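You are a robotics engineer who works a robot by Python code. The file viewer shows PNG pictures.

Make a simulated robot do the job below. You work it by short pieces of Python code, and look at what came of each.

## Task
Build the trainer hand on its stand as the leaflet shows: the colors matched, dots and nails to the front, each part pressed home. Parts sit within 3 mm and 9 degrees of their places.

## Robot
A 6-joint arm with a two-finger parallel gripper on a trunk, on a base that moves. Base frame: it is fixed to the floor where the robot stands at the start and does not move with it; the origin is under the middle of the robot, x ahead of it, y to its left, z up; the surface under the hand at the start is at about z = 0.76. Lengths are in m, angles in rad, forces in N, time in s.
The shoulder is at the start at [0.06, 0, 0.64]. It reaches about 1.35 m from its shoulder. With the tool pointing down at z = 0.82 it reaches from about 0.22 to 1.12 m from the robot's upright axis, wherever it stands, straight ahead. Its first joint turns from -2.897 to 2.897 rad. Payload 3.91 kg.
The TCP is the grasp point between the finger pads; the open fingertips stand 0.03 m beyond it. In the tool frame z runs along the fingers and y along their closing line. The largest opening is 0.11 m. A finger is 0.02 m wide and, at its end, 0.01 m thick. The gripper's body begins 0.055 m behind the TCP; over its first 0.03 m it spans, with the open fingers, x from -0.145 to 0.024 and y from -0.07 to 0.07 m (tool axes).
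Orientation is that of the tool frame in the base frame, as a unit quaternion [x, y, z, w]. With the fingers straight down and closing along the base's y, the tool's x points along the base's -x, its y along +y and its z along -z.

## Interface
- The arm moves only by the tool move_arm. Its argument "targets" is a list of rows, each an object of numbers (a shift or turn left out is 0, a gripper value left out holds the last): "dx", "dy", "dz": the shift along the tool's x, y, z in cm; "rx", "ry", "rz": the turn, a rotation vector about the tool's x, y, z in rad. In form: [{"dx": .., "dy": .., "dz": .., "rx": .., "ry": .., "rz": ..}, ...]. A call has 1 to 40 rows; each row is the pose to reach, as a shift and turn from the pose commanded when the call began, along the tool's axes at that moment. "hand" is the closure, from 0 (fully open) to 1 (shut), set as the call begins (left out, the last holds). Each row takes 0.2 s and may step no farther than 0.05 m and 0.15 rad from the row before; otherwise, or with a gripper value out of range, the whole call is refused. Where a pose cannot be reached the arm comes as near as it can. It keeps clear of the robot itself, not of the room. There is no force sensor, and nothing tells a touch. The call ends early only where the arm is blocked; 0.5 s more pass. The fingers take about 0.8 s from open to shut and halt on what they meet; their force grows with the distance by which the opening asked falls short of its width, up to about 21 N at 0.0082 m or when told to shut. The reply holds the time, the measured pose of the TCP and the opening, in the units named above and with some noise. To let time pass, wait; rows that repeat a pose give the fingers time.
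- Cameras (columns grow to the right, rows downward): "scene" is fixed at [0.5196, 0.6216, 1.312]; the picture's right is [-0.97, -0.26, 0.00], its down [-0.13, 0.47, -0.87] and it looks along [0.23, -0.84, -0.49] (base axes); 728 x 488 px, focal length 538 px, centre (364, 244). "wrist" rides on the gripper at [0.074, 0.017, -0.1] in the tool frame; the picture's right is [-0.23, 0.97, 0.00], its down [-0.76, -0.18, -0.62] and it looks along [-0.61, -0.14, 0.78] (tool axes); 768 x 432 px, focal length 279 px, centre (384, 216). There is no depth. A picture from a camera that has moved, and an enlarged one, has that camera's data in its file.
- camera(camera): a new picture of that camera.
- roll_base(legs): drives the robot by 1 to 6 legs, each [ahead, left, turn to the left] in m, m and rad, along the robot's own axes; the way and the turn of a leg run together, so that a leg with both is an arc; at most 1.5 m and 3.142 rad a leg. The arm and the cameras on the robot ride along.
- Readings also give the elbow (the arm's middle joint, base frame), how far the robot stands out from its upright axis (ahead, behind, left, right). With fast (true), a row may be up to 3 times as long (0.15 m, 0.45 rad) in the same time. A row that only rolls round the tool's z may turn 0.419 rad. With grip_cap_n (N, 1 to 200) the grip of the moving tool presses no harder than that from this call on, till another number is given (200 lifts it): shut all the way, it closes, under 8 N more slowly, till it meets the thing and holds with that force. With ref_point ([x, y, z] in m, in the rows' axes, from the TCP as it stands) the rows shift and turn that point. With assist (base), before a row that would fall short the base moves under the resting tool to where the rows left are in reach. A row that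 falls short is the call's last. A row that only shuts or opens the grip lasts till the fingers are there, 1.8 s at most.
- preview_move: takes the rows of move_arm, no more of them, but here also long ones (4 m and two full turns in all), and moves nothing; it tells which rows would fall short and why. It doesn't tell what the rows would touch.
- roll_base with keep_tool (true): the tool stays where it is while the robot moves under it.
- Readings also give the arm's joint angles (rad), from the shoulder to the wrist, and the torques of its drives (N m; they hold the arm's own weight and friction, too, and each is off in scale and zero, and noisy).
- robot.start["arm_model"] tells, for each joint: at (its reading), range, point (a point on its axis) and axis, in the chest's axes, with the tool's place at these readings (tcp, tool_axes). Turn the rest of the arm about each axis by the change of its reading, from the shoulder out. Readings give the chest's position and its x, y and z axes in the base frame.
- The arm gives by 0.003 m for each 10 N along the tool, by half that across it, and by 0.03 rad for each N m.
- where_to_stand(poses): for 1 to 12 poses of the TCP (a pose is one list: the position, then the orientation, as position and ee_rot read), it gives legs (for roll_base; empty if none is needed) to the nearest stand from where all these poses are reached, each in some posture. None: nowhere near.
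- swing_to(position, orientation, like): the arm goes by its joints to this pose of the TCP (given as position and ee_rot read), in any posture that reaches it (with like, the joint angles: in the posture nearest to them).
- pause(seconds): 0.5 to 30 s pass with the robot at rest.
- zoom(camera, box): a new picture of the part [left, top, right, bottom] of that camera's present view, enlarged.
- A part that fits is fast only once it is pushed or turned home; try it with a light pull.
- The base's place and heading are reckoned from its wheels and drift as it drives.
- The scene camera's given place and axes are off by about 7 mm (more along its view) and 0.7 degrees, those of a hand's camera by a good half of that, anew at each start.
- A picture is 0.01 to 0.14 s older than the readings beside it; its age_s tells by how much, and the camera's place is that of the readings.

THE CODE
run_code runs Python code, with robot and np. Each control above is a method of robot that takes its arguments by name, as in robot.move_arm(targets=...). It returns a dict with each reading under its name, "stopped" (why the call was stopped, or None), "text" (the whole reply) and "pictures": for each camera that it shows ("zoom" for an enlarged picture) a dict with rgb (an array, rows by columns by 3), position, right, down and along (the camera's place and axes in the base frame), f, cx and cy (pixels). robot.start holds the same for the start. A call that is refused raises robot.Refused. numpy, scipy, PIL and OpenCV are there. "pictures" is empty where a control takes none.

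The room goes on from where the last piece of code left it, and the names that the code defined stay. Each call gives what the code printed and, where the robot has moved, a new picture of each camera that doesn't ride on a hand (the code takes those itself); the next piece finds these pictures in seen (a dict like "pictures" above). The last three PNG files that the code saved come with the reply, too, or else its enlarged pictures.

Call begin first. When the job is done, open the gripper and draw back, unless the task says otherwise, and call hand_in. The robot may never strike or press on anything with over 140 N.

Request:
begin()

```text
The code runs in /workdir/runs/start0.
clock: 0.0
position: [0.5455, -0.0903, 1.0609]
ee_rot: [0.001, 1.0, -0.001, 0.001]
finger_gap: 0.11
joint angles: [0.183, -0.173, 0.0, 1.763, 0.0, 1.55, -0.183]
joint torques: [-0.25, -13.33, 0.78, -27.78, 0.1, -0.33, 0.18]
elbow: [0.0044, 0.0108, 1.2324]
robot x, y, heading: [0.0016, -0.0009, -0.0]
stands out: [0.693, 0.305, 0.305, 0.305]
chest position: [0.0608, 0.0005, 0.6404]
chest axes: [[1.0, 0.0, -0.0022], [0.0, 1.0, 0.0002], [0.0022, -0.0002, 1.0]]
at 0 s; pictures: scene
```

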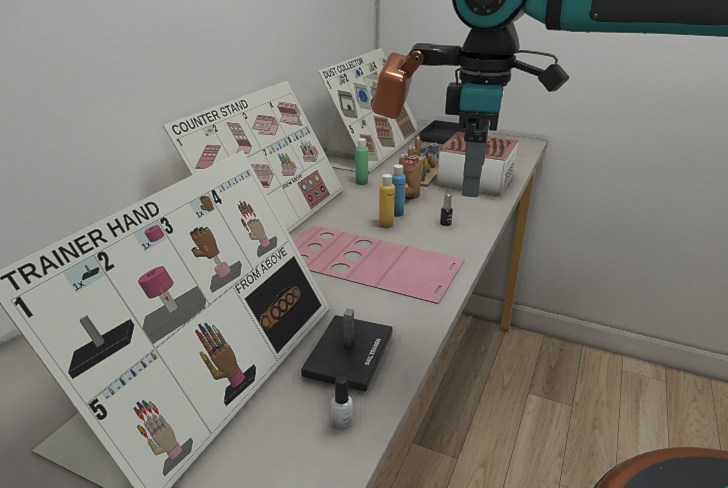

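```python
from PIL import Image
import json
print({k:v for k,v in robot.start.items() if k not in('pictures','text')})
def save(p,name,s=1):
    im=Image.fromarray(p['rgb'] if isinstance(p,dict) else p)
    if s!=1: im=im.resize((int(im.width*s),int(im.height*s)),Image.LANCZOS)
    im.save(name)
r=robot.camera(camera='wrist'); save(r['pictures']['wrist'],'w.png')
print({k:v for k,v in r['pictures']['wrist'].items() if k!='rgb'})
r=robot.zoom(camera='scene',box=[0,150,340,488]); p=r['pictures']['zoom']; print(p['rgb'].shape); save(p,'z1.png')
r=robot.zoom(camera='scene',box=[340,100,540,250]); save(r['pictures']['zoom'],'z2.png')
```

```text
{'stopped': None, 'clock': 0.0, 'position': [0.5455, -0.0903, 1.0609], 'ee_rot': [0.001, 1.0, -0.001, 0.001], 'finger_gap': 0.11, 'joint angles': [0.183, -0.173, 0.0, 1.763, 0.0, 1.55, -0.183], 'joint torques': [-0.25, -13.33, 0.78, -27.78, 0.1, -0.33, 0.18], 'elbow': [0.0044, 0.0108, 1.2324], 'robot x, y, heading': [0.0016, -0.0009, -0.0], 'stands out': [0.693, 0.305, 0.305, 0.305], 'chest position': [0.0608, 0.0005, 0.6404], 'chest axes': [[1.0, 0.0, -0.0022], [0.0, 1.0, 0.0002], [0.0022, -0.0002, 1.0]], 'arm_model': {'at': [0.18396, -0.17279, 0.0, 1.76226, 0.0007, 1.5502, -0.18343], 'range': [[-2.86234, 2.86234], [-1.46608, 2.05949], [0.0, 0.0], [0.03491, 2.56563], [-2.86234, 2.86234], [-2.00713, 2.00713], [-3.00197, 3.00197]], 'point': [[-0.0011, 0.0001, -0.1493], [-0.0014, 0.0001, 0.0007], [-0.0318, 0.0058, 0.1758], [-0.0581, 0.0106, 0.5925], [0.1148, -0.0216, 0.6358], [0.4806, -0.0896, 0.6297], [0.4809, -0.0896, 0.5597]], 'axis': [[0.0022, -0.0002, -1.0], [0.1829, 0.9831, 0.0002], [0.0, 0.0, 0.0], [0.1829, 0.9831, 0.0002], [0.983, -0.1828, -0.0165], [0.1829, 0.9831, 0.0009], [0.0042, 0.0001, -1.0]], 'slides': [False, False, False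, False, False, False, False], 'tcp': [0.4815, -0.0896, 0.4247], 'tool_axes': [[-1.0, 0.0005, -0.0042], [0.0005, 1.0, 0.0001], [0.0042, 0.0001, -1.0]]}}
{'position': array([ 0.474 , -0.0711,  1.1622]), 'right': array([ 0.2282,  0.9736, -0.0013]), 'down': array([ 0.761 , -0.1775,  0.624 ]), 'along': array([ 0.6074, -0.1434, -0.7814]), 'f': 278.9, 'cx': 384.0, 'cy': 216.0, 'age_s': 0.076}
(488, 728, 3)
at 0 s; pictures: w.png, z1.png, z2.png
```

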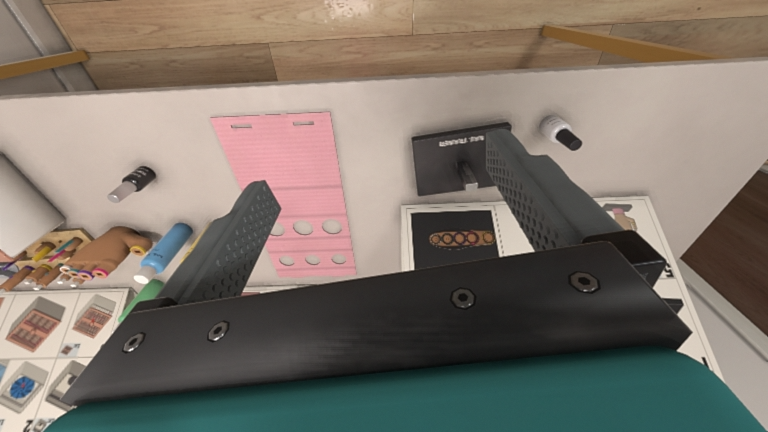

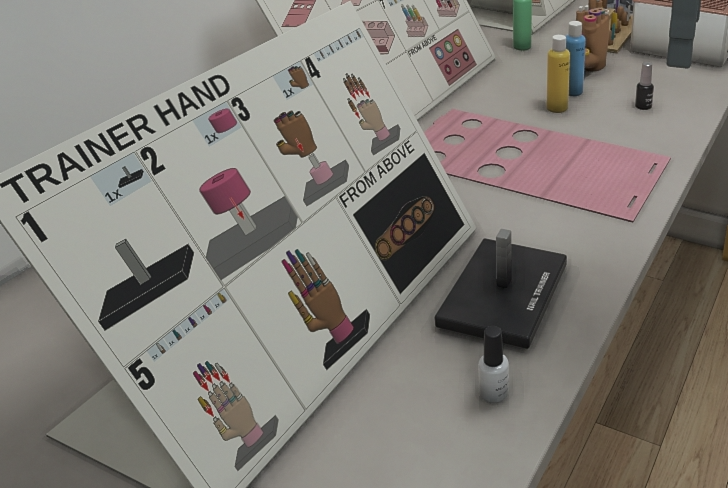

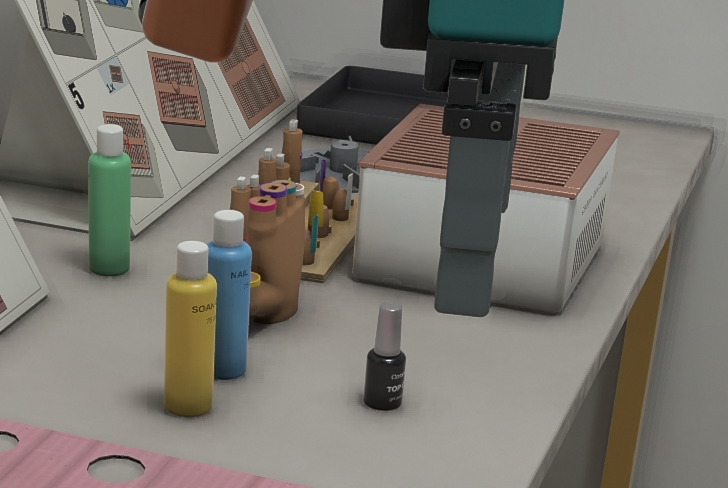

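```python
def zoom(cam,box,name):
    r=robot.zoom(camera=cam,box=list(box)); p=r['pictures']['zoom']; save(p,name); return p
zoom('scene',[0,230,200,364],'z1.png')
zoom('scene',[130,160,310,290],'z2.png')
zoom('scene',[70,300,290,480],'z3.png')
```

```text
at 0 s; pictures: z1.png, z2.png, z3.png
```

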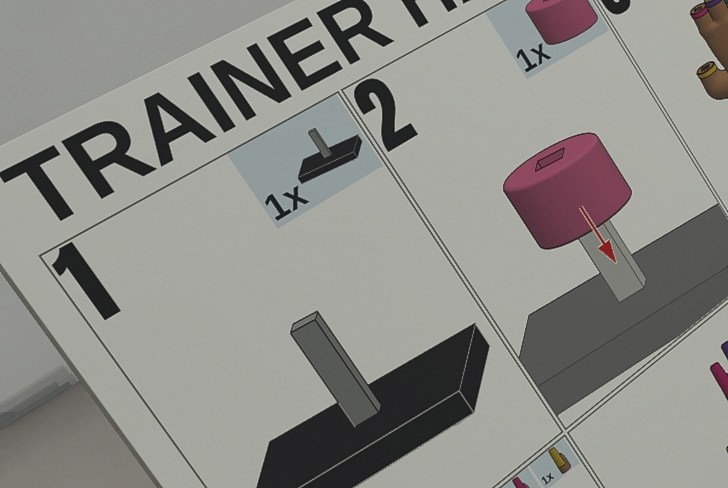

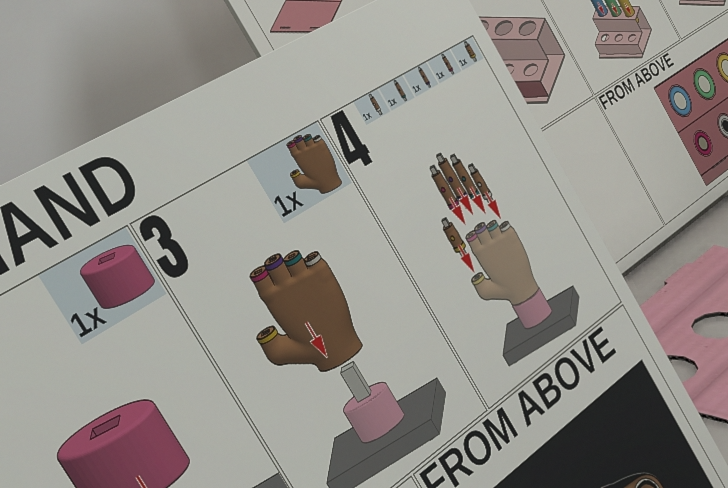

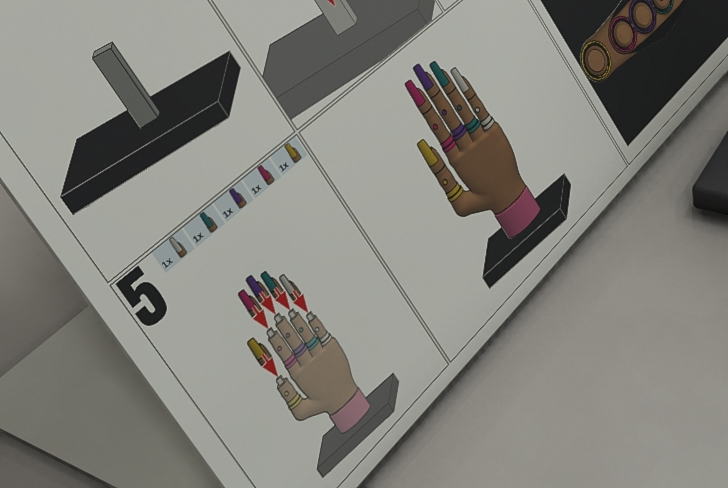

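```python
from scipy.spatial.transform import Rotation as Rot
import cv2, time
np.set_printoptions(precision=4,suppress=True,linewidth=150)
def ray(p,u,v):
    d=np.array(p['along'])+np.array(p['right'])*(u-p['cx'])/p['f']+np.array(p['down'])*(v-p['cy'])/p['f']
    return np.array(p['position'],float),d/np.linalg.norm(d)
def onz(p,u,v,z):
    o,d=ray(p,u,v); return o+d*(z-o[2])/d[2]
def proj(p,X):
    X=np.asarray(X,float)-np.array(p['position']); z=X@np.array(p['along'])
    return np.stack([p['cx']+p['f']*(X@np.array(p['right']))/z,p['cy']+p['f']*(X@np.array(p['down']))/z],-1)
def tri(obs):
    A=np.zeros((3,3));b=np.zeros(3)
    for p,u,v in obs:
        o,d=ray(p,u,v);M=np.eye(3)-np.outer(d,d);A+=M;b+=M@o
    X=np.linalg.solve(A,b)
    return X,[np.round(proj(p,X)-[u,v],1).tolist() for p,u,v in obs]
S=robot.start['pictures']['scene']
W0=robot.camera(camera='wrist')['pictures']['wrist']
for n,(u,v) in dict(standFL=(366,390),standFR=(393,332),standBL=(302,375),polish=(341,425),yellow=(386,225),blue=(399,214),green=(362,183),topcoat=(446,224),palm=(413,196),dustL=(438,186),dustR=(503,194),edge1=(368,487),edge2=(548,141),lf1=(329,310),lf2=(150,487)).items():
    print(n,onz(S,u,v,0.76))
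for n,(u,v) in dict(s1=(412,137),s2=(510,125),s3=(418,195),polish=(552,127),top=(145,175),pink=(210,117),edge=(400,76)).items():
    print(n,onz(W0,u,v,0.76))
zoom('scene',[395,120,475,200],'z1.png')
zoom('scene',[230,245,340,365],'z2.png')
zoom('scene',[180,310,280,410],'z3.png')
```

```text
standFL [0.6632 0.0772 0.76  ]
standFR [ 0.6543 -0.0597  0.76  ]
standBL [0.7614 0.0723 0.76  ]
polish [0.6786 0.1468 0.76  ]
yellow [ 0.7508 -0.4265  0.76  ]
blue [ 0.7342 -0.4889  0.76  ]
green [ 0.8661 -0.6451  0.76  ]
topcoat [ 0.6218 -0.4663  0.76  ]
palm [ 0.7214 -0.598   0.76  ]
dustL [ 0.6703 -0.6771  0.76  ]
dustR [ 0.5052 -0.6689  0.76  ]
edge1 [0.6211 0.2267 0.76  ]
edge2 [ 0.3844 -1.1299  0.76  ]
lf1 [ 0.7735 -0.0897  0.76  ]
lf2 [0.8656 0.2925 0.76  ]
s1 [ 0.6481 -0.0692  0.76  ]
s2 [0.6626 0.0735 0.76  ]
s3 [ 0.7545 -0.0766  0.76  ]
polish [0.6798 0.1337 0.76  ]
top [ 0.6124 -0.51    0.76  ]
pink [ 0.5522 -0.3472  0.76  ]
edge [ 0.5616 -0.0705  0.76  ]
at 0 s; pictures: z1.png, z2.png, z3.png
```

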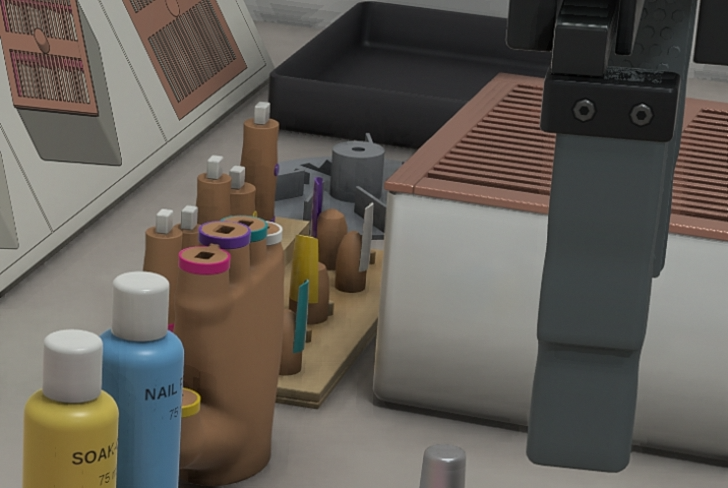

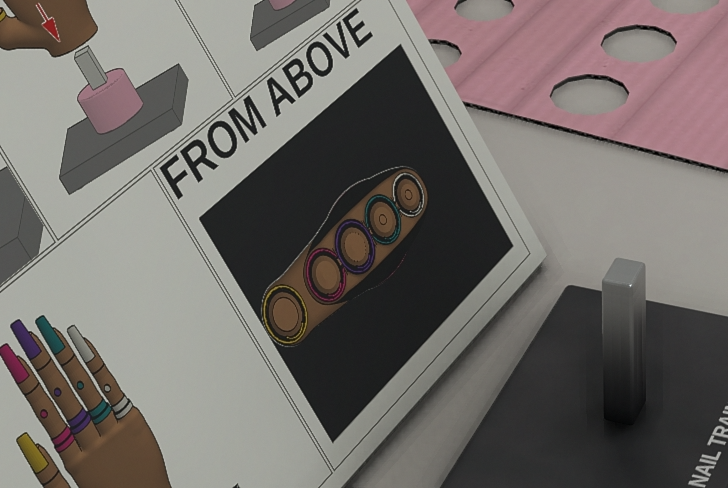

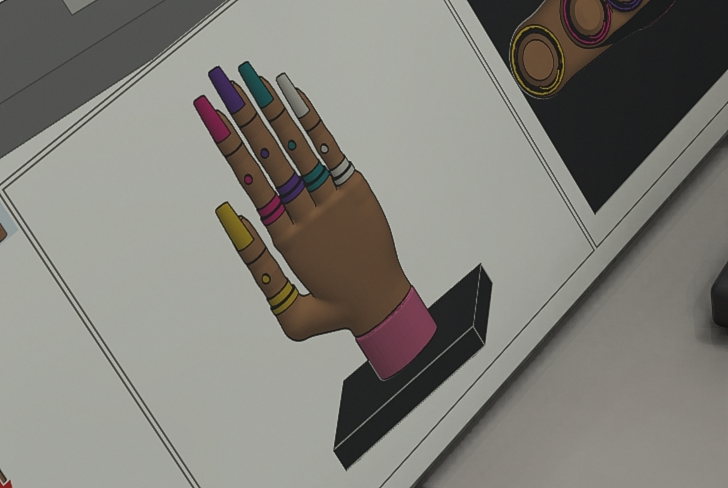

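```python
r=robot.camera(camera='wrist'); print(r.keys()); print(r['text'])
P=[];Q=[]
for i in range(8):
    r=robot.camera(camera='wrist'); 
    print(r.get('clock'),r.get('position'),r.get('ee_rot'),r['pictures']['wrist']['position'],r['pictures']['wrist']['along'])
```

```text
dict_keys(['stopped', 'text', 'taken', 'pictures'])
taken
None None None [ 0.474  -0.0711  1.1622] [ 0.6074 -0.1434 -0.7814]
None None None [ 0.474  -0.0711  1.1622] [ 0.6074 -0.1434 -0.7814]
None None None [ 0.474  -0.0711  1.1622] [ 0.6074 -0.1434 -0.7814]
None None None [ 0.474  -0.0711  1.1622] [ 0.6074 -0.1434 -0.7814]
None None None [ 0.474  -0.0711  1.1622] [ 0.6074 -0.1434 -0.7814]
None None None [ 0.474  -0.0711  1.1622] [ 0.6074 -0.1434 -0.7814]
None None None [ 0.474  -0.0711  1.1622] [ 0.6074 -0.1434 -0.7814]
None None None [ 0.474  -0.0711  1.1622] [ 0.6074 -0.1434 -0.7814]
at 0 s; pictures: none, as the robot has not moved
```

```python
for i in range(6):
    r=robot.pause(seconds=0.5); w=robot.camera(camera='wrist')['pictures']['wrist']
    print(r['clock'],r['position'],r['ee_rot'],r['finger_gap'],w['position'],w['along'],r['joint torques'])
print(r['text'])
```

```text
0.5 [0.5455, -0.0907, 1.0609] [0.001, 1.0, -0.001, 0.0] 0.11 [ 0.4741 -0.0715  1.1623] [ 0.6065 -0.1433 -0.782 ] [-0.45, -13.4, 0.52, -26.92, 0.14, -0.23, 0.07]
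1.0 [0.5453, -0.0902, 1.0609] [0.001, 1.0, -0.001, 0.0] 0.11 [ 0.4739 -0.0711  1.1623] [ 0.6066 -0.1433 -0.782 ] [-0.01, -13.21, 0.79, -27.02, 0.11, -0.34, 0.13]
1.5 [0.5453, -0.0903, 1.0609] [0.001, 1.0, -0.001, 0.0] 0.11 [ 0.4739 -0.0711  1.1623] [ 0.6066 -0.1433 -0.782 ] [0.22, -13.28, 0.63, -27.61, 0.19, -0.15, 0.19]
2.0 [0.5453, -0.0903, 1.0609] [0.001, 1.0, -0.001, 0.0] 0.11 [ 0.4739 -0.0711  1.1623] [ 0.6066 -0.1433 -0.782 ] [0.08, -12.78, 1.16, -27.73, 0.03, -0.27, 0.12]
2.5 [0.5453, -0.0903, 1.0609] [0.001, 1.0, -0.001, 0.0] 0.11 [ 0.4739 -0.0711  1.1623] [ 0.6066 -0.1433 -0.782 ] [0.15, -13.28, 0.74, -27.64, 0.04, -0.28, 0.05]
3.1 [0.5453, -0.0903, 1.0609] [0.001, 1.0, -0.001, 0.0] 0.11 [ 0.4739 -0.0711  1.1623] [ 0.6066 -0.1433 -0.782 ] [-0.11, -12.65, 0.61, -27.73, 0.1, -0.37, 0.19]
clock: 3.1
position: [0.5453, -0.0903, 1.0609]
ee_rot: [0.001, 1.0, -0.001, 0.0]
finger_gap: 0.11
joint angles: [0.183, -0.173, 0.0, 1.763, 0.0, 1.552, -0.183]
joint torques: [-0.11, -12.65, 0.61, -27.73, 0.1, -0.37, 0.19]
elbow: [0.0044, 0.0108, 1.2324]
robot x, y, heading: [0.0016, -0.0009, -0.0]
stands out: [0.693, 0.305, 0.305, 0.305]
chest position: [0.0608, 0.0005, 0.6404]
chest axes: [[1.0, 0.0, -0.0022], [0.0, 1.0, 0.0002], [0.0022, -0.0002, 1.0]]
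at 3 s; pictures: scene
```

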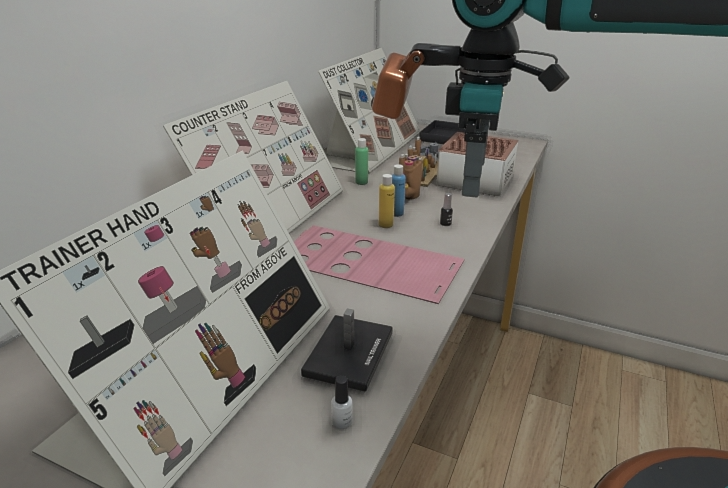

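```python
R0=np.diag([-1.,1,-1])
def Rz(a): return Rot.from_euler('z',a,degrees=True).as_matrix()
def Ry(a): return Rot.from_euler('y',a,degrees=True).as_matrix()
def Rx(a): return Rot.from_euler('x',a,degrees=True).as_matrix()
def Rt(yaw,pitch=0,roll=0): return Rz(yaw)@Ry(pitch)@Rx(roll)@R0   # pitch<0: fingers point forward
class St: pass
st=St(); st.r=r
st.p=np.array(r['position']); st.R=Rot.from_quat(r['ee_rot']).as_matrix()
def meas(): return np.array(st.r['position']),Rot.from_quat(st.r['ee_rot']).as_matrix()
def rows_to(p,R,step=0.03,astep=0.1,p0=None,R0_=None,ease=True):
    p0=st.p if p0 is None else p0; Ra=st.R if R0_ is None else R0_
    d=Ra.T@(np.asarray(p)-p0); rv=Rot.from_matrix(Ra.T@R).as_rotvec()
    n=max(1,int(np.ceil(max(np.linalg.norm(d)/step,np.linalg.norm(rv)/astep))))
    return [dict(dx=float(100*d[0]*k/n),dy=float(100*d[1]*k/n),dz=float(100*d[2]*k/n),rx=float(rv[0]*k/n),ry=float(rv[1]*k/n),rz=float(rv[2]*k/n)) for k in range(1,n+1)]
def goto(p=None,R=None,step=0.03,astep=0.1,hand=None,hold=0,quiet=False,**kw):
    p=st.p.copy() if p is None else np.array(p,float); R=st.R if R is None else R
    rows=rows_to(p,R,step,astep)
    if len(rows)+hold>40:
        pm=(st.p+p)/2; Rm=st.R@Rot.from_rotvec(Rot.from_matrix(st.R.T@R).as_rotvec()/2).as_matrix()
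        r=goto(pm,Rm,step,astep,hand,0,True,**kw)
        if r['stopped']: return r
        return goto(p,R,step,astep,hand,hold,quiet,**kw)
    rows+= [rows[-1]]*hold
    if hand is not None: kw['hand']=float(hand)
    r=robot.move_arm(targets=rows,**kw); st.r=r
    pm,Rm=meas()
    if r['stopped']:
        print('STOPPED',r['stopped'],r['text']); st.p,st.R=pm,Rm
    else: st.p,st.R=p,R
    if not quiet: print('t',r['clock'],'pos',pm,'err mm',np.round((pm-p)*1000,1),'rot err',np.round(np.degrees(Rot.from_matrix(Rm@R.T).as_rotvec()),2),'gap',r['finger_gap'])
    return r
def prev(p,R):
    r=robot.preview_move(targets=rows_to(p,R,0.2,0.5)); print(r['text'])
def wpic(name=None,s=1):
    p=robot.camera(camera='wrist')['pictures']['wrist']
    if name: save(p,name,s)
    return p
goto([0.56,0.12,1.12],Rt(-10))
goto([0.66,0.10,1.15],Rt(-10,-10))
print(st.r['text'])
w=wpic('w.png')
```

```text
t 5.3 pos [0.5604 0.1207 1.1189] err mm [ 0.4  0.7 -1.1] rot err [0.   0.   0.13] gap 0.11
t 7.3 pos [0.6605 0.1006 1.1508] err mm [0.5 0.6 0.8] rot err [ 0.28 -0.04  0.24] gap 0.11
clock: 7.3
position: [0.6605, 0.1006, 1.1508]
ee_rot: [0.085, 0.993, -0.005, 0.087]
finger_gap: 0.11
joint angles: [-0.185, -0.016, 0.0, 1.447, -0.056, 1.543, 0.353]
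joint torques: [-0.18, -21.17, 0.71, -27.26, -0.1, -0.41, 0.06]
elbow: [0.0983, 0.0056, 1.2333]
joints allow a turn about the tool's z of: [2.618, -3.316]
robot x, y, heading: [0.0016, -0.0009, -0.0]
stands out: [0.797, 0.305, 0.305, 0.305]
chest position: [0.0612, 0.0008, 0.6404]
chest axes: [[1.0, 0.0, -0.0029], [0.0, 1.0, -0.0003], [0.0029, 0.0003, 1.0]]
at 7 s; pictures: scene, w.png
```

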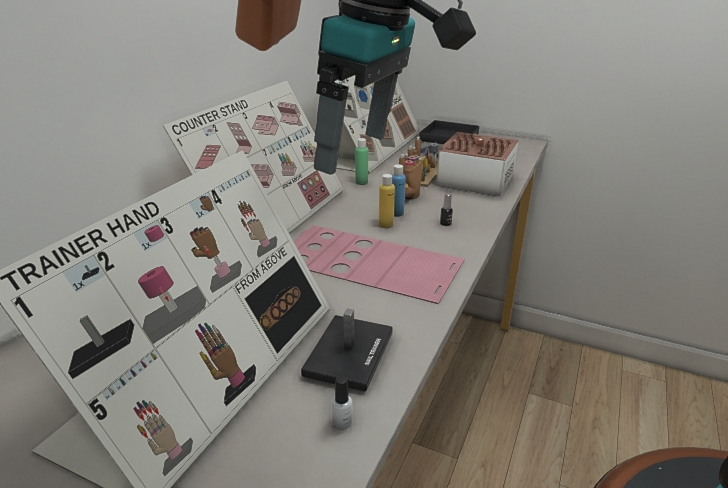

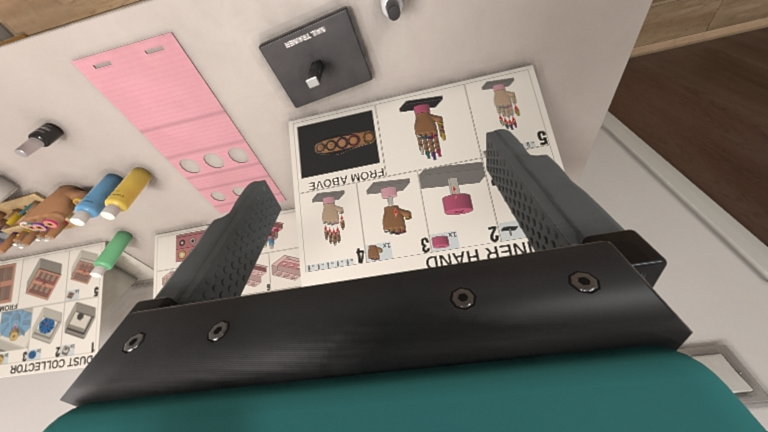

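```python
def wz(box,name=None,rot=True):
    p=robot.zoom(camera='wrist',box=[int(b) for b in box])['pictures']['zoom']
    if name: save(p['rgb'][::-1,::-1].copy() if rot else p['rgb'],name)
    return p
p=wz([290,170,430,280],'z1.png'); print(p['rgb'].shape,p['f'],p['cx'],p['cy'])
wz([290,90,470,190],'z2.png')
wz([440,60,560,150],'z3.png')
```

```text
(432, 768, 3) 1095.4 478.3 180.7
at 7 s; pictures: z1.png, z2.png, z3.png
```

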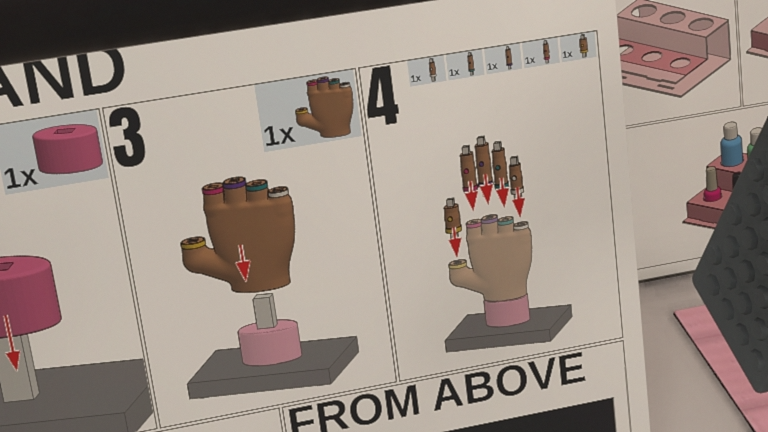

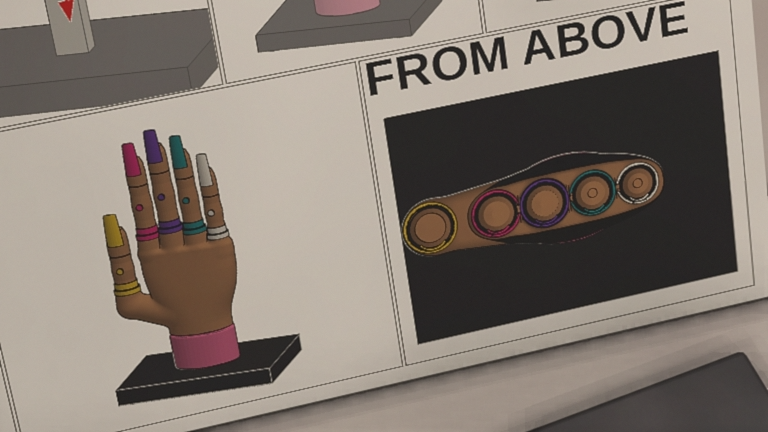

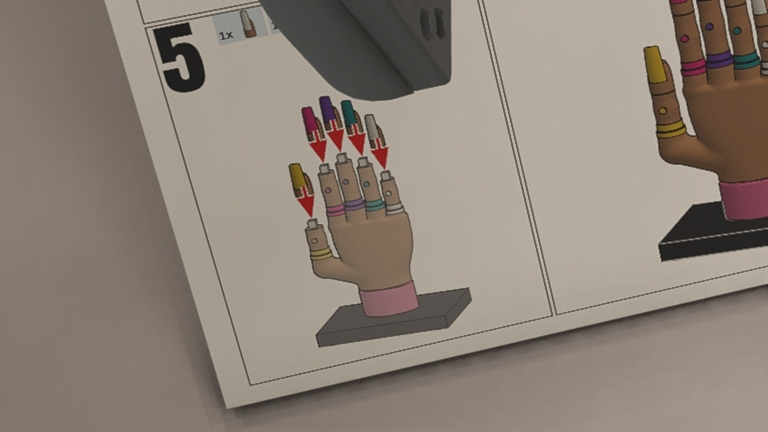

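```python
goto([0.55,-0.05,1.12],Rt(-10))
r=robot.roll_base(legs=[[-0.02,-0.36,0]]); st.r=r; print(r['text'])
st.p,st.R=meas()
w=wpic('w.png')
```

```text
t 9.3 pos [ 0.5499 -0.0506  1.1223] err mm [-0.1 -0.6  2.3] rot err [ 0.33 -0.14  0.13] gap 0.11
clock: 11.6
position: [0.5258, -0.4135, 1.1215]
ee_rot: [0.087, 0.996, 0.002, 0.001]
finger_gap: 0.11
joint angles: [0.105, -0.164, 0.0, 1.644, 0.003, 1.658, 0.068]
joint torques: [-0.01, -13.26, 0.68, -26.86, -0.04, -0.33, 0.07]
elbow: [-0.0144, -0.3542, 1.2297]
robot x, y, heading: [-0.0228, -0.3612, -0.008]
stands out: [0.697, 0.305, 0.305, 0.305]
chest position: [0.0376, -0.3632, 0.6398]
chest axes: [[1.0, -0.0031, -0.0021], [0.0031, 1.0, -0.0001], [0.0021, 0.0001, 1.0]]
at 12 s; pictures: scene, w.png
```

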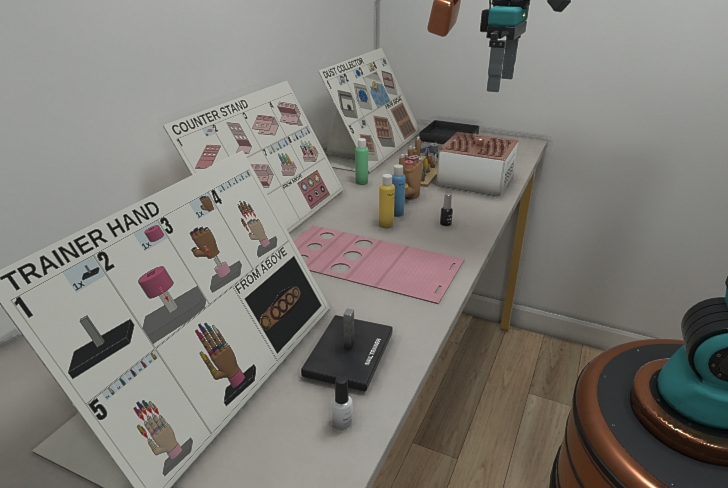

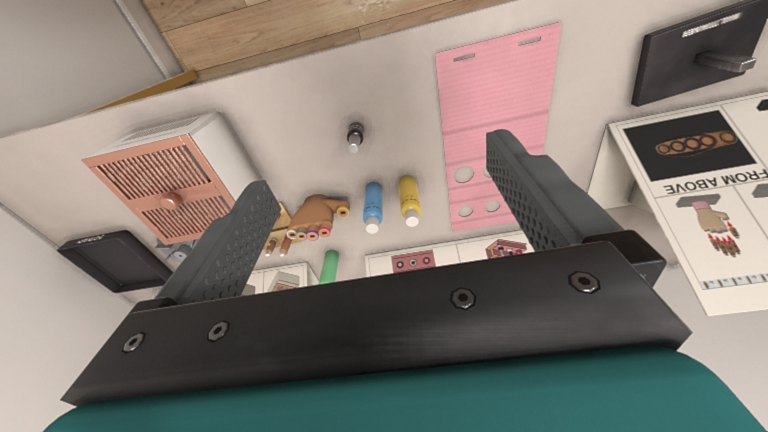

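```python
goto([0.66,-0.68,1.06],Rt(-10))
w1=wpic('w.png')
wz([270,60,510,240],'z1.png')
```

```text
t 15.1 pos [ 0.6614 -0.6807  1.0604] err mm [ 1.4 -0.7  0.4] rot err [ 0.22 -0.13  0.02] gap 0.11
at 15 s; pictures: scene, w.png, z1.png
```

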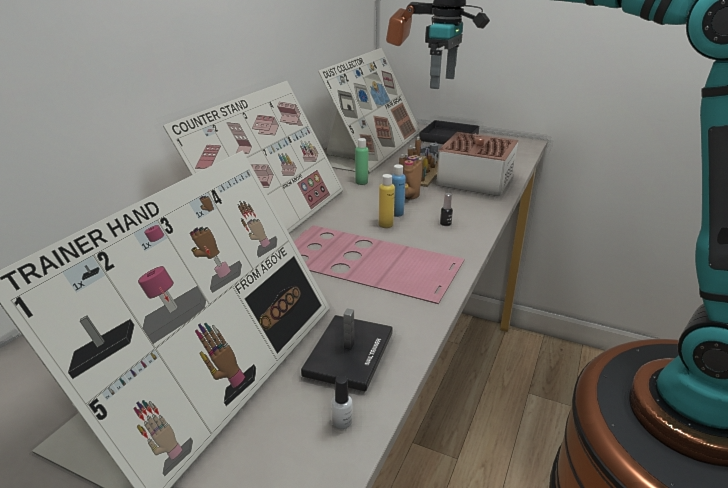

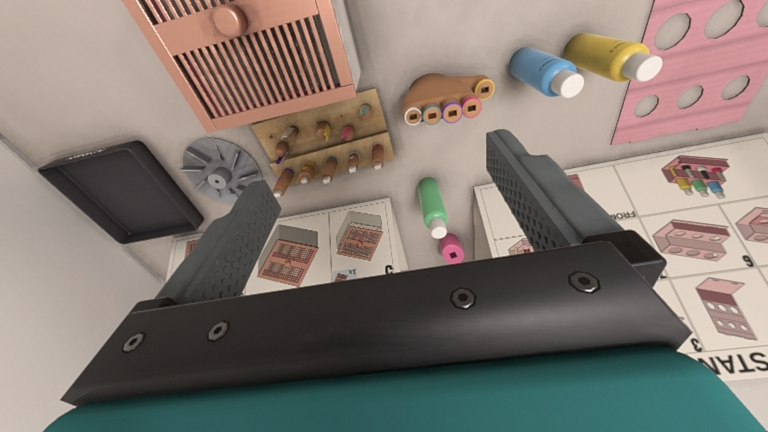

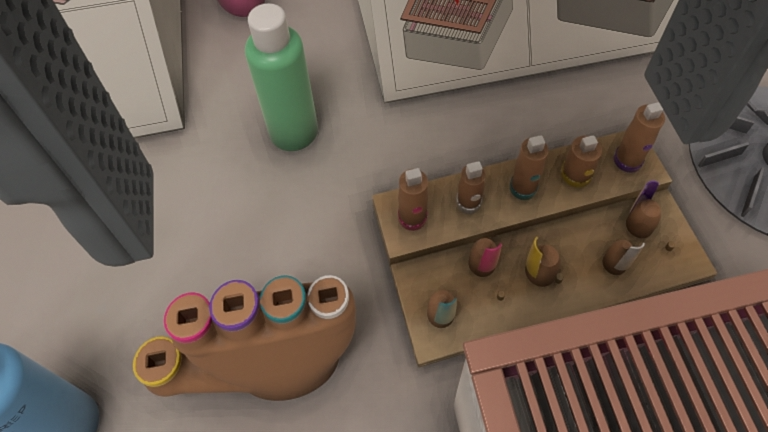

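```python
print(onz(w1,452,255,0.79),onz(w1,430,185,0.76),onz(w1,391,198,0.76),onz(w1,474,187,0.76))
goto([0.80,-0.66,1.17],Rt(-10))
w2=wpic('w.png')
wz([300,60,540,240],'z1.png')
```

```text
[ 1.0068 -0.6813  0.79  ] [ 0.8573 -0.675   0.76  ] [ 0.8559 -0.746   0.76  ] [ 0.8909 -0.6069  0.76  ]
t 16.9 pos [ 0.8008 -0.659   1.1711] err mm [0.8 1.  1.1] rot err [ 0.22 -0.13  0.02] gap 0.11
at 17 s; pictures: scene, w.png, z1.png
```

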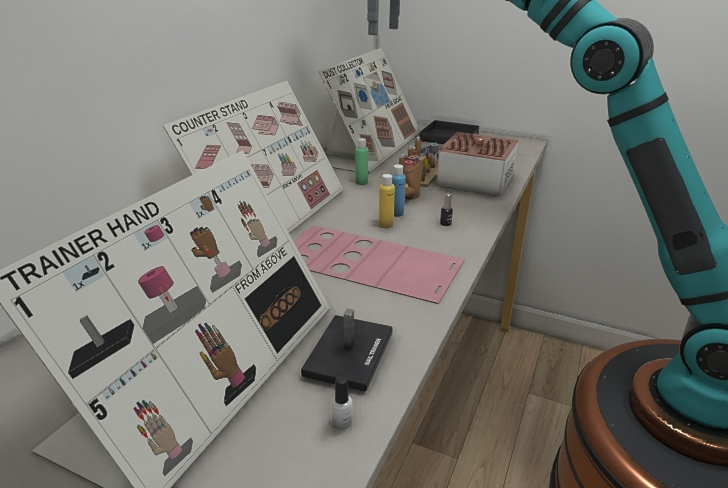

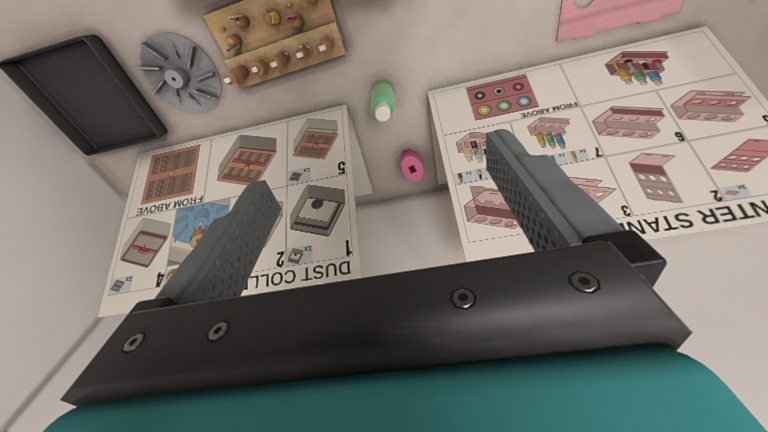

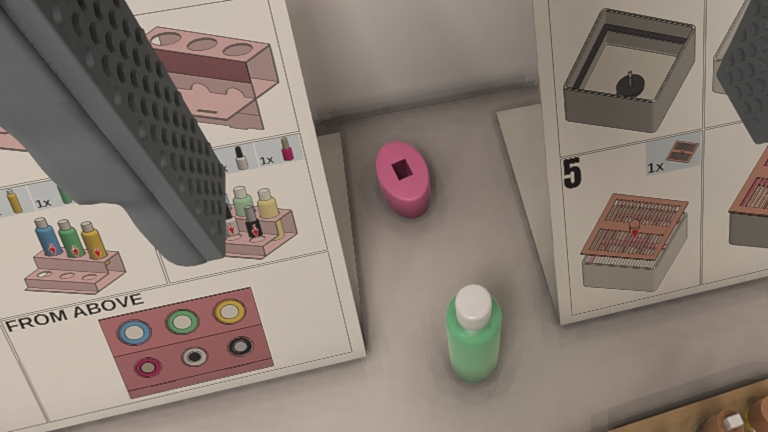

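```python
import pickle
def hires(k=3,rows=2):
    tw,th=768//k,432//k
    img=np.zeros((432*k,768*k,3),np.uint8); last=None
    for j in range(rows):
        for i in range(k):
            p=robot.zoom(camera='wrist',box=[i*tw,j*th,(i+1)*tw,(j+1)*th])['pictures']['zoom']
            img[j*432:(j+1)*432,i*768:(i+1)*768]=p['rgb']
            if i==0 and j==0: first=p
    q=dict(first); q['rgb']=img[:432*rows]
    q['tp'],q['tR']=meas(); q['q']=st.r['joint angles']; q['gap']=st.r['finger_gap']
    return q
def settle(t=0.5):
    st.r=robot.pause(seconds=t); return st.r
t=time.time(); settle(); h=hires(); print(time.time()-t,h['f'],h['cx'],h['cy'],h['position'].dtype,repr(h['along'].tolist()))
V=[h]
goto([0.74,-0.62,1.14],Rt(-55)); settle(); V.append(hires()); print(st.r['joint angles'])
goto([0.72,-0.62,1.14],Rt(-100)); settle(); V.append(hires()); print(st.r['joint angles'])
SC=[robot.camera(camera='scene')['pictures']['scene']]
save(V[-1],'w.png',0.5); save(V[0],'w0.png',0.5)
print(st.r['text'])
```

```text
3.133019208908081 836.8 1152.0 648.0 float64 [0.5753, -0.2405, -0.7818]
t 19.6 pos [ 0.7406 -0.6198  1.1397] err mm [ 0.6  0.2 -0.3] rot err [ 0.21  0.15 -0.03] gap 0.11
[0.351, 0.3, 0.0, 1.066, 0.003, 1.775, 0.606]
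t 22.1 pos [ 0.7196 -0.6186  1.1395] err mm [-0.4  1.4 -0.5] rot err [-0.01 -0.16  0.02] gap 0.11
[0.358, 0.258, 0.0, 1.126, -0.002, 1.751, 1.384]
clock: 22.6
position: [0.7196, -0.6183, 1.1395]
ee_rot: [0.766, 0.643, 0.0, 0.002]
finger_gap: 0.11
joint angles: [0.358, 0.258, 0.0, 1.126, -0.002, 1.751, 1.384]
joint torques: [0.27, -33.03, 0.78, -25.92, -0.03, -0.15, 0.02]
elbow: [0.2205, -0.4326, 1.2002]
robot x, y, heading: [-0.0228, -0.3611, -0.008]
stands out: [0.816, 0.305, 0.305, 0.402]
chest position: [0.0391, -0.3629, 0.6395]
chest axes: [[1.0, -0.0029, -0.004], [0.0029, 1.0, 0.0012], [0.004, -0.0012, 1.0]]
at 23 s; pictures: scene, w.png, w0.png
```

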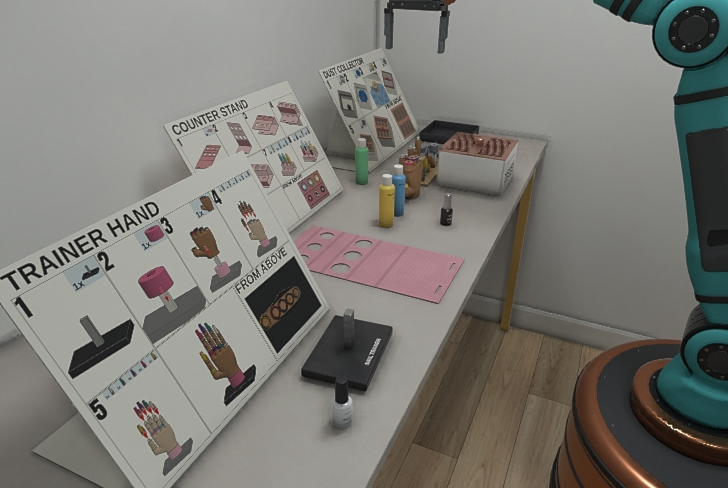

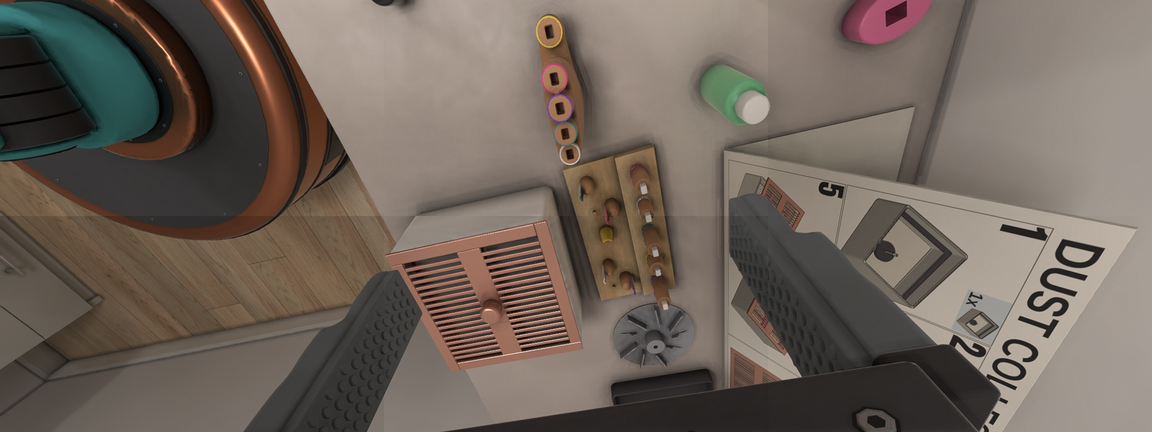

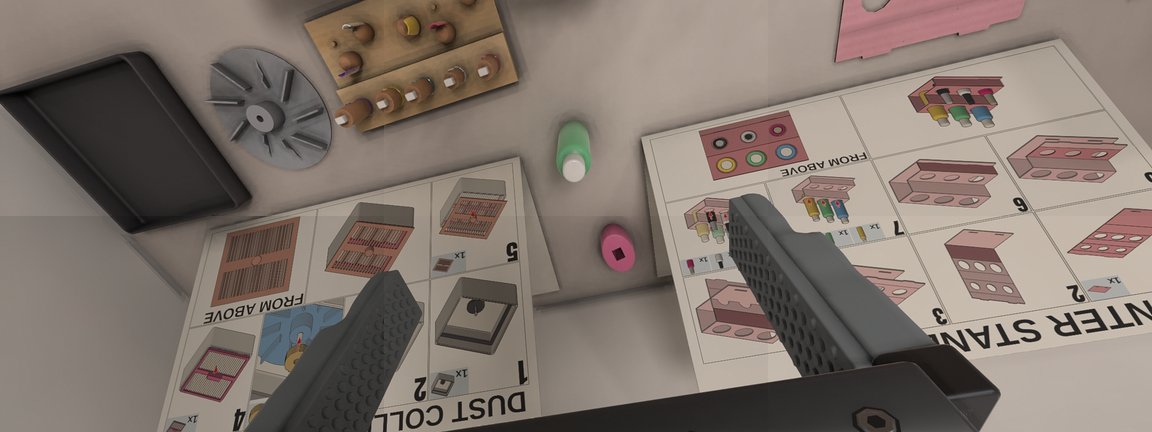

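```python
for p,R in [([0.70,-0.66,1.08],Rt(-80,10)),([0.68,-0.72,1.05],Rt(-30,0,10)),([0.62,-0.70,1.05],Rt(-10,-12)),([0.72,-0.68,1.08],Rt(-10,15)),([0.70,-0.72,1.10],Rt(30)),([0.72,-0.74,1.12],Rt(70)),([0.72,-0.62,1.12],Rt(20,0,-15)),([0.72,-0.45,1.12],Rt(-10)),([0.70,-0.25,1.12],Rt(-10)),([0.68,-0.05,1.12],Rt(-10)),([0.68,0.02,1.08],Rt(-10,10))]:
    r=goto(p,R)
    if r['stopped']: break
    settle(); V.append(hires())
SC.append(robot.camera(camera='scene')['pictures']['scene'])
pickle.dump(V,open('V.pkl','wb'))
save(np.vstack([np.hstack([cv2.resize(V[i+j]['rgb'],(768,288),interpolation=cv2.INTER_AREA) for j in (0,1)]) for i in range(2,14,2)]),'m.png')
```

```text
t 23.9 pos [ 0.7002 -0.6585  1.0809] err mm [0.2 1.5 0.9] rot err [0.34 0.05 0.02] gap 0.11
t 26.6 pos [ 0.6797 -0.72    1.0479] err mm [-0.3  0.  -2.1] rot err [ 0.05 -0.19  0.07] gap 0.11
t 28.7 pos [ 0.6217 -0.7015  1.0497] err mm [ 1.7 -1.5 -0.3] rot err [ 0.01 -0.1  -0.03] gap 0.11
t 30.8 pos [ 0.7218 -0.6782  1.0812] err mm [1.8 1.8 1.2] rot err [-0.19 -0.11 -0.16] gap 0.11
t 33.4 pos [ 0.7025 -0.7198  1.101 ] err mm [2.5 0.2 1. ] rot err [ 0.14 -0.08  0.13] gap 0.11
t 35.7 pos [ 0.7205 -0.741   1.12  ] err mm [ 0.5 -1.   0. ] rot err [0.25 0.04 0.21] gap 0.11
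t 38.6 pos [ 0.7214 -0.6189  1.1201] err mm [1.4 1.1 0.1] rot err [-0.18  0.03 -0.14] gap 0.11
t 41.3 pos [ 0.7202 -0.4503  1.1193] err mm [ 0.2 -0.3 -0.7] rot err [ 0.12  0.1  -0.1 ] gap 0.11
t 43.8 pos [ 0.7002 -0.2498  1.1198] err mm [ 0.2  0.2 -0.2] rot err [0.01 0.11 0.02] gap 0.11
t 46.9 pos [ 0.6809 -0.0503  1.1183] err mm [ 0.9 -0.3 -1.7] rot err [0.01 0.11 0.02] gap 0.11
t 48.6 pos [0.6802 0.0193 1.0789] err mm [ 0.2 -0.7 -1.1] rot err [-0.17  0.03  0.12] gap 0.11
at 49 s; pictures: scene, m.png
```

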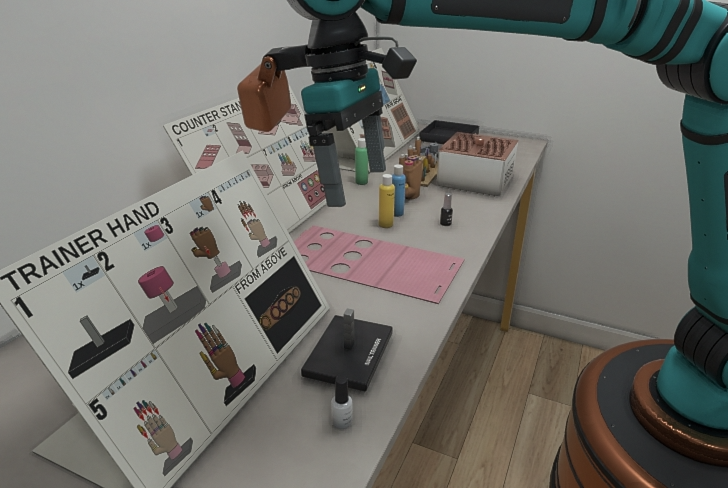

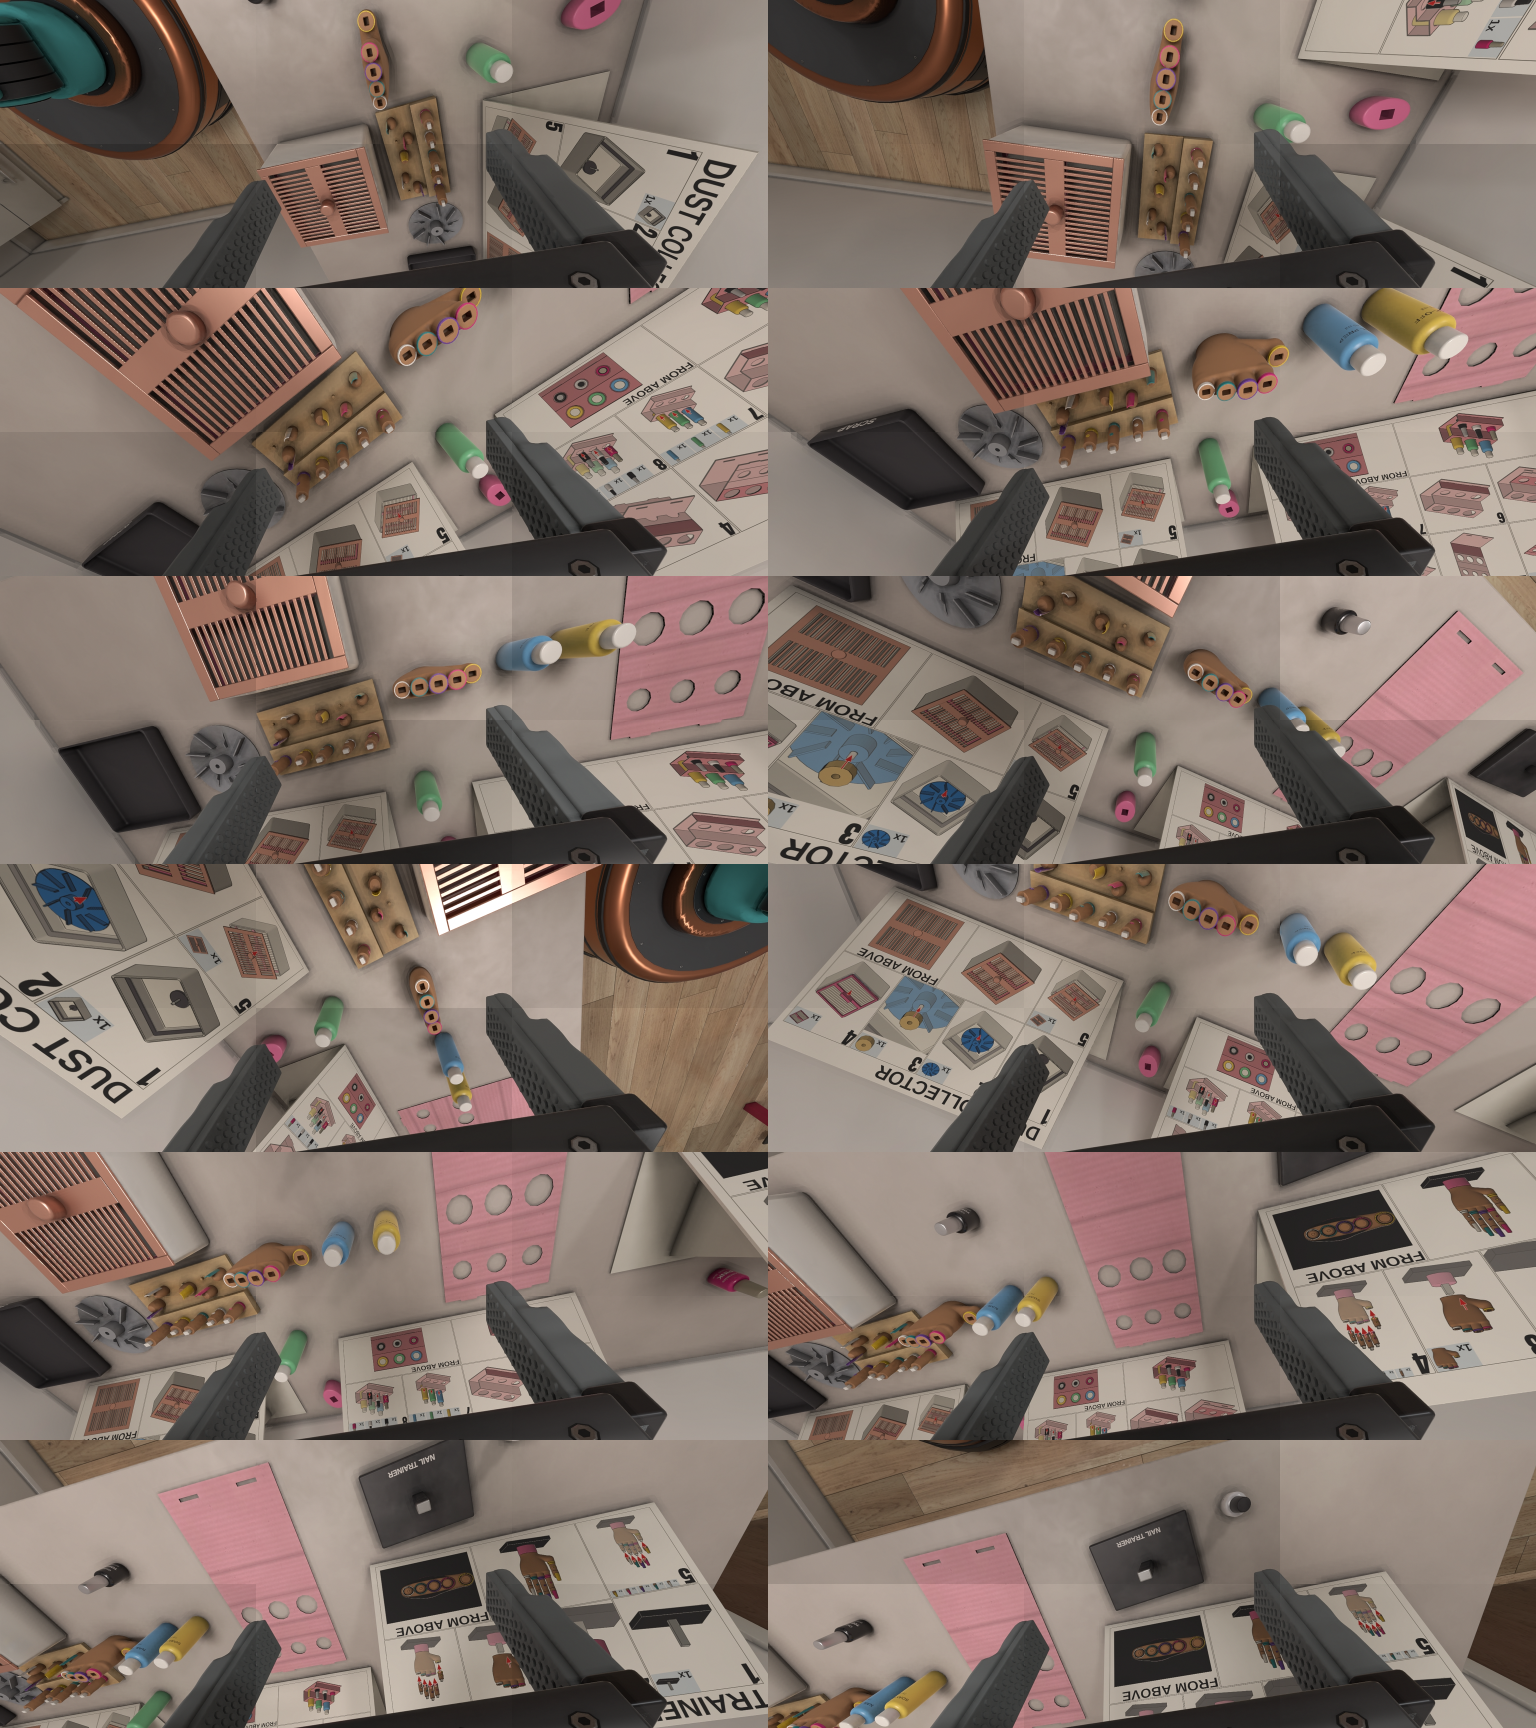

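```python
from scipy.optimize import least_squares
from scipy.sparse import lil_matrix
def camR(p):
    M=np.stack([p['right'],p['down'],p['along']],1); u,_,vt=np.linalg.svd(M); return u@vt
Rtc=Rot.from_matrix([v['tR'].T@camR(v) for v in V]).mean().as_matrix()
ptc=np.mean([v['tR'].T@(v['position']-v['tp']) for v in V],0)
print(Rtc,ptc,np.std([v['tR'].T@(v['position']-v['tp']) for v in V],0))
mask=np.full((864,2304),255,np.uint8)
for poly in ([[140,310],[205,218],[245,175],[270,175],[287,205],[250,300]],[[480,125],[515,125],[556,152],[625,225],[675,255],[700,340],[100,340],[240,285],[525,245],[480,170]]):
    cv2.fillPoly(mask,[np.array(poly)*3],0)
sift=cv2.SIFT_create(6000,contrastThreshold=0.02)
def feats(v,m=mask):
    g=cv2.cvtColor(v['rgb'],cv2.COLOR_RGB2GRAY); k,d=sift.detectAndCompute(g,m)
    d=np.sqrt(d/d.sum(1,keepdims=True))
    return np.array([x.pt for x in k])+0.25,d.astype(np.float32)   # OpenCV SIFT has a 0.25 px bias
F=[feats(v) for v in V]; print([len(f[0]) for f in F])
def rays(p,uv):
    d=np.c_[(uv[:,0]-p['cx'])/p['f'],(uv[:,1]-p['cy'])/p['f'],np.ones(len(uv))]@camR(p).T
    return d/np.linalg.norm(d,axis=1,keepdims=True)
def tri2(o1,d1,o2,d2):
    w=o1-o2;b=(d1*d2).sum(1);d=d1@w if w.ndim==1 else (d1*w).sum(1);e=d2@w if w.ndim==1 else (d2*w).sum(1)
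    den=1-b*b+1e-12;s=(b*e-d)/den;t=(e-b*d)/den
    A=o1+s[:,None]*d1;B=o2+t[:,None]*d2
    return (A+B)/2,np.linalg.norm(A-B,axis=1),s,t
bf=cv2.BFMatcher()
def match(i,j,V,F,tol=0.012):
    m=bf.knnMatch(F[i][1],F[j][1],k=2); m=[(a.queryIdx,a.trainIdx) for a,b in m if a.distance<0.75*b.distance]
    if len(m)<8: return np.zeros((0,2),int)
    m=np.array(m);a=F[i][0][m[:,0]];b=F[j][0][m[:,1]]
    X,e,s,t=tri2(V[i]['position'],rays(V[i],a),V[j]['position'],rays(V[j],b))
    ok=(e<tol)&(s>0.08)&(t>0.08)&(X[:,2]>0.74)&(X[:,2]<1.08)&(X[:,0]<1.25)&(X[:,0]>0.45)
    return m[ok]
M={(i,j):match(i,j,V,F) for i in range(len(V)) for j in range(i+1,len(V))}
print({k:len(m) for k,m in M.items() if len(m)>10})
```

```text
[[-0.2273 -0.7613 -0.6072]
 [ 0.9738 -0.1777 -0.1418]
 [ 0.     -0.6235  0.7818]] [ 0.0741  0.0191 -0.1019] [0.0011 0.0012 0.0006]
[3296, 2619, 2060, 1566, 3744, 3136, 2138, 3379, 2989, 3308, 3652, 3426, 2662, 1994]
{(0, 1): 206, (0, 2): 53, (0, 3): 48, (0, 4): 231, (0, 5): 323, (0, 6): 212, (0, 7): 169, (0, 8): 148, (0, 9): 414, (0, 10): 262, (0, 11): 77, (1, 2): 186, (1, 3): 134, (1, 4): 288, (1, 5): 59, (1, 6): 77, (1, 7): 47, (1, 8): 55, (1, 9): 158, (1, 10): 82, (1, 11): 23, (2, 3): 86, (2, 4): 31, (2, 5): 27, (2, 6): 45, (2, 7): 32, (2, 8): 24, (2, 9): 32, (2, 10): 25, (3, 4): 42, (3, 5): 16, (3, 6): 58, (3, 7): 26, (3, 8): 29, (3, 9): 55, (3, 10): 13, (4, 5): 233, (4, 6): 164, (4, 7): 140, (4, 8): 125, (4, 9): 231, (4, 10): 127, (4, 11): 33, (5, 6): 152, (5, 7): 118, (5, 8): 45, (5, 9): 206, (5, 10): 144, (5, 11): 92, (5, 12): 18, (6, 7): 86, (6, 8): 47, (6, 9): 106, (6, 10): 66, (6, 11): 20, (7, 8): 202, (7, 9): 443, (7, 10): 59, (7, 11): 22, (8, 9): 199, (8, 10): 43, (8, 11): 19, (9, 10): 251, (9, 11): 66, (10, 11): 201, (10, 12): 16, (11, 12): 316, (11, 13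): 144, (12, 13): 487}
at 49 s; pictures: none, as the robot has not moved
```

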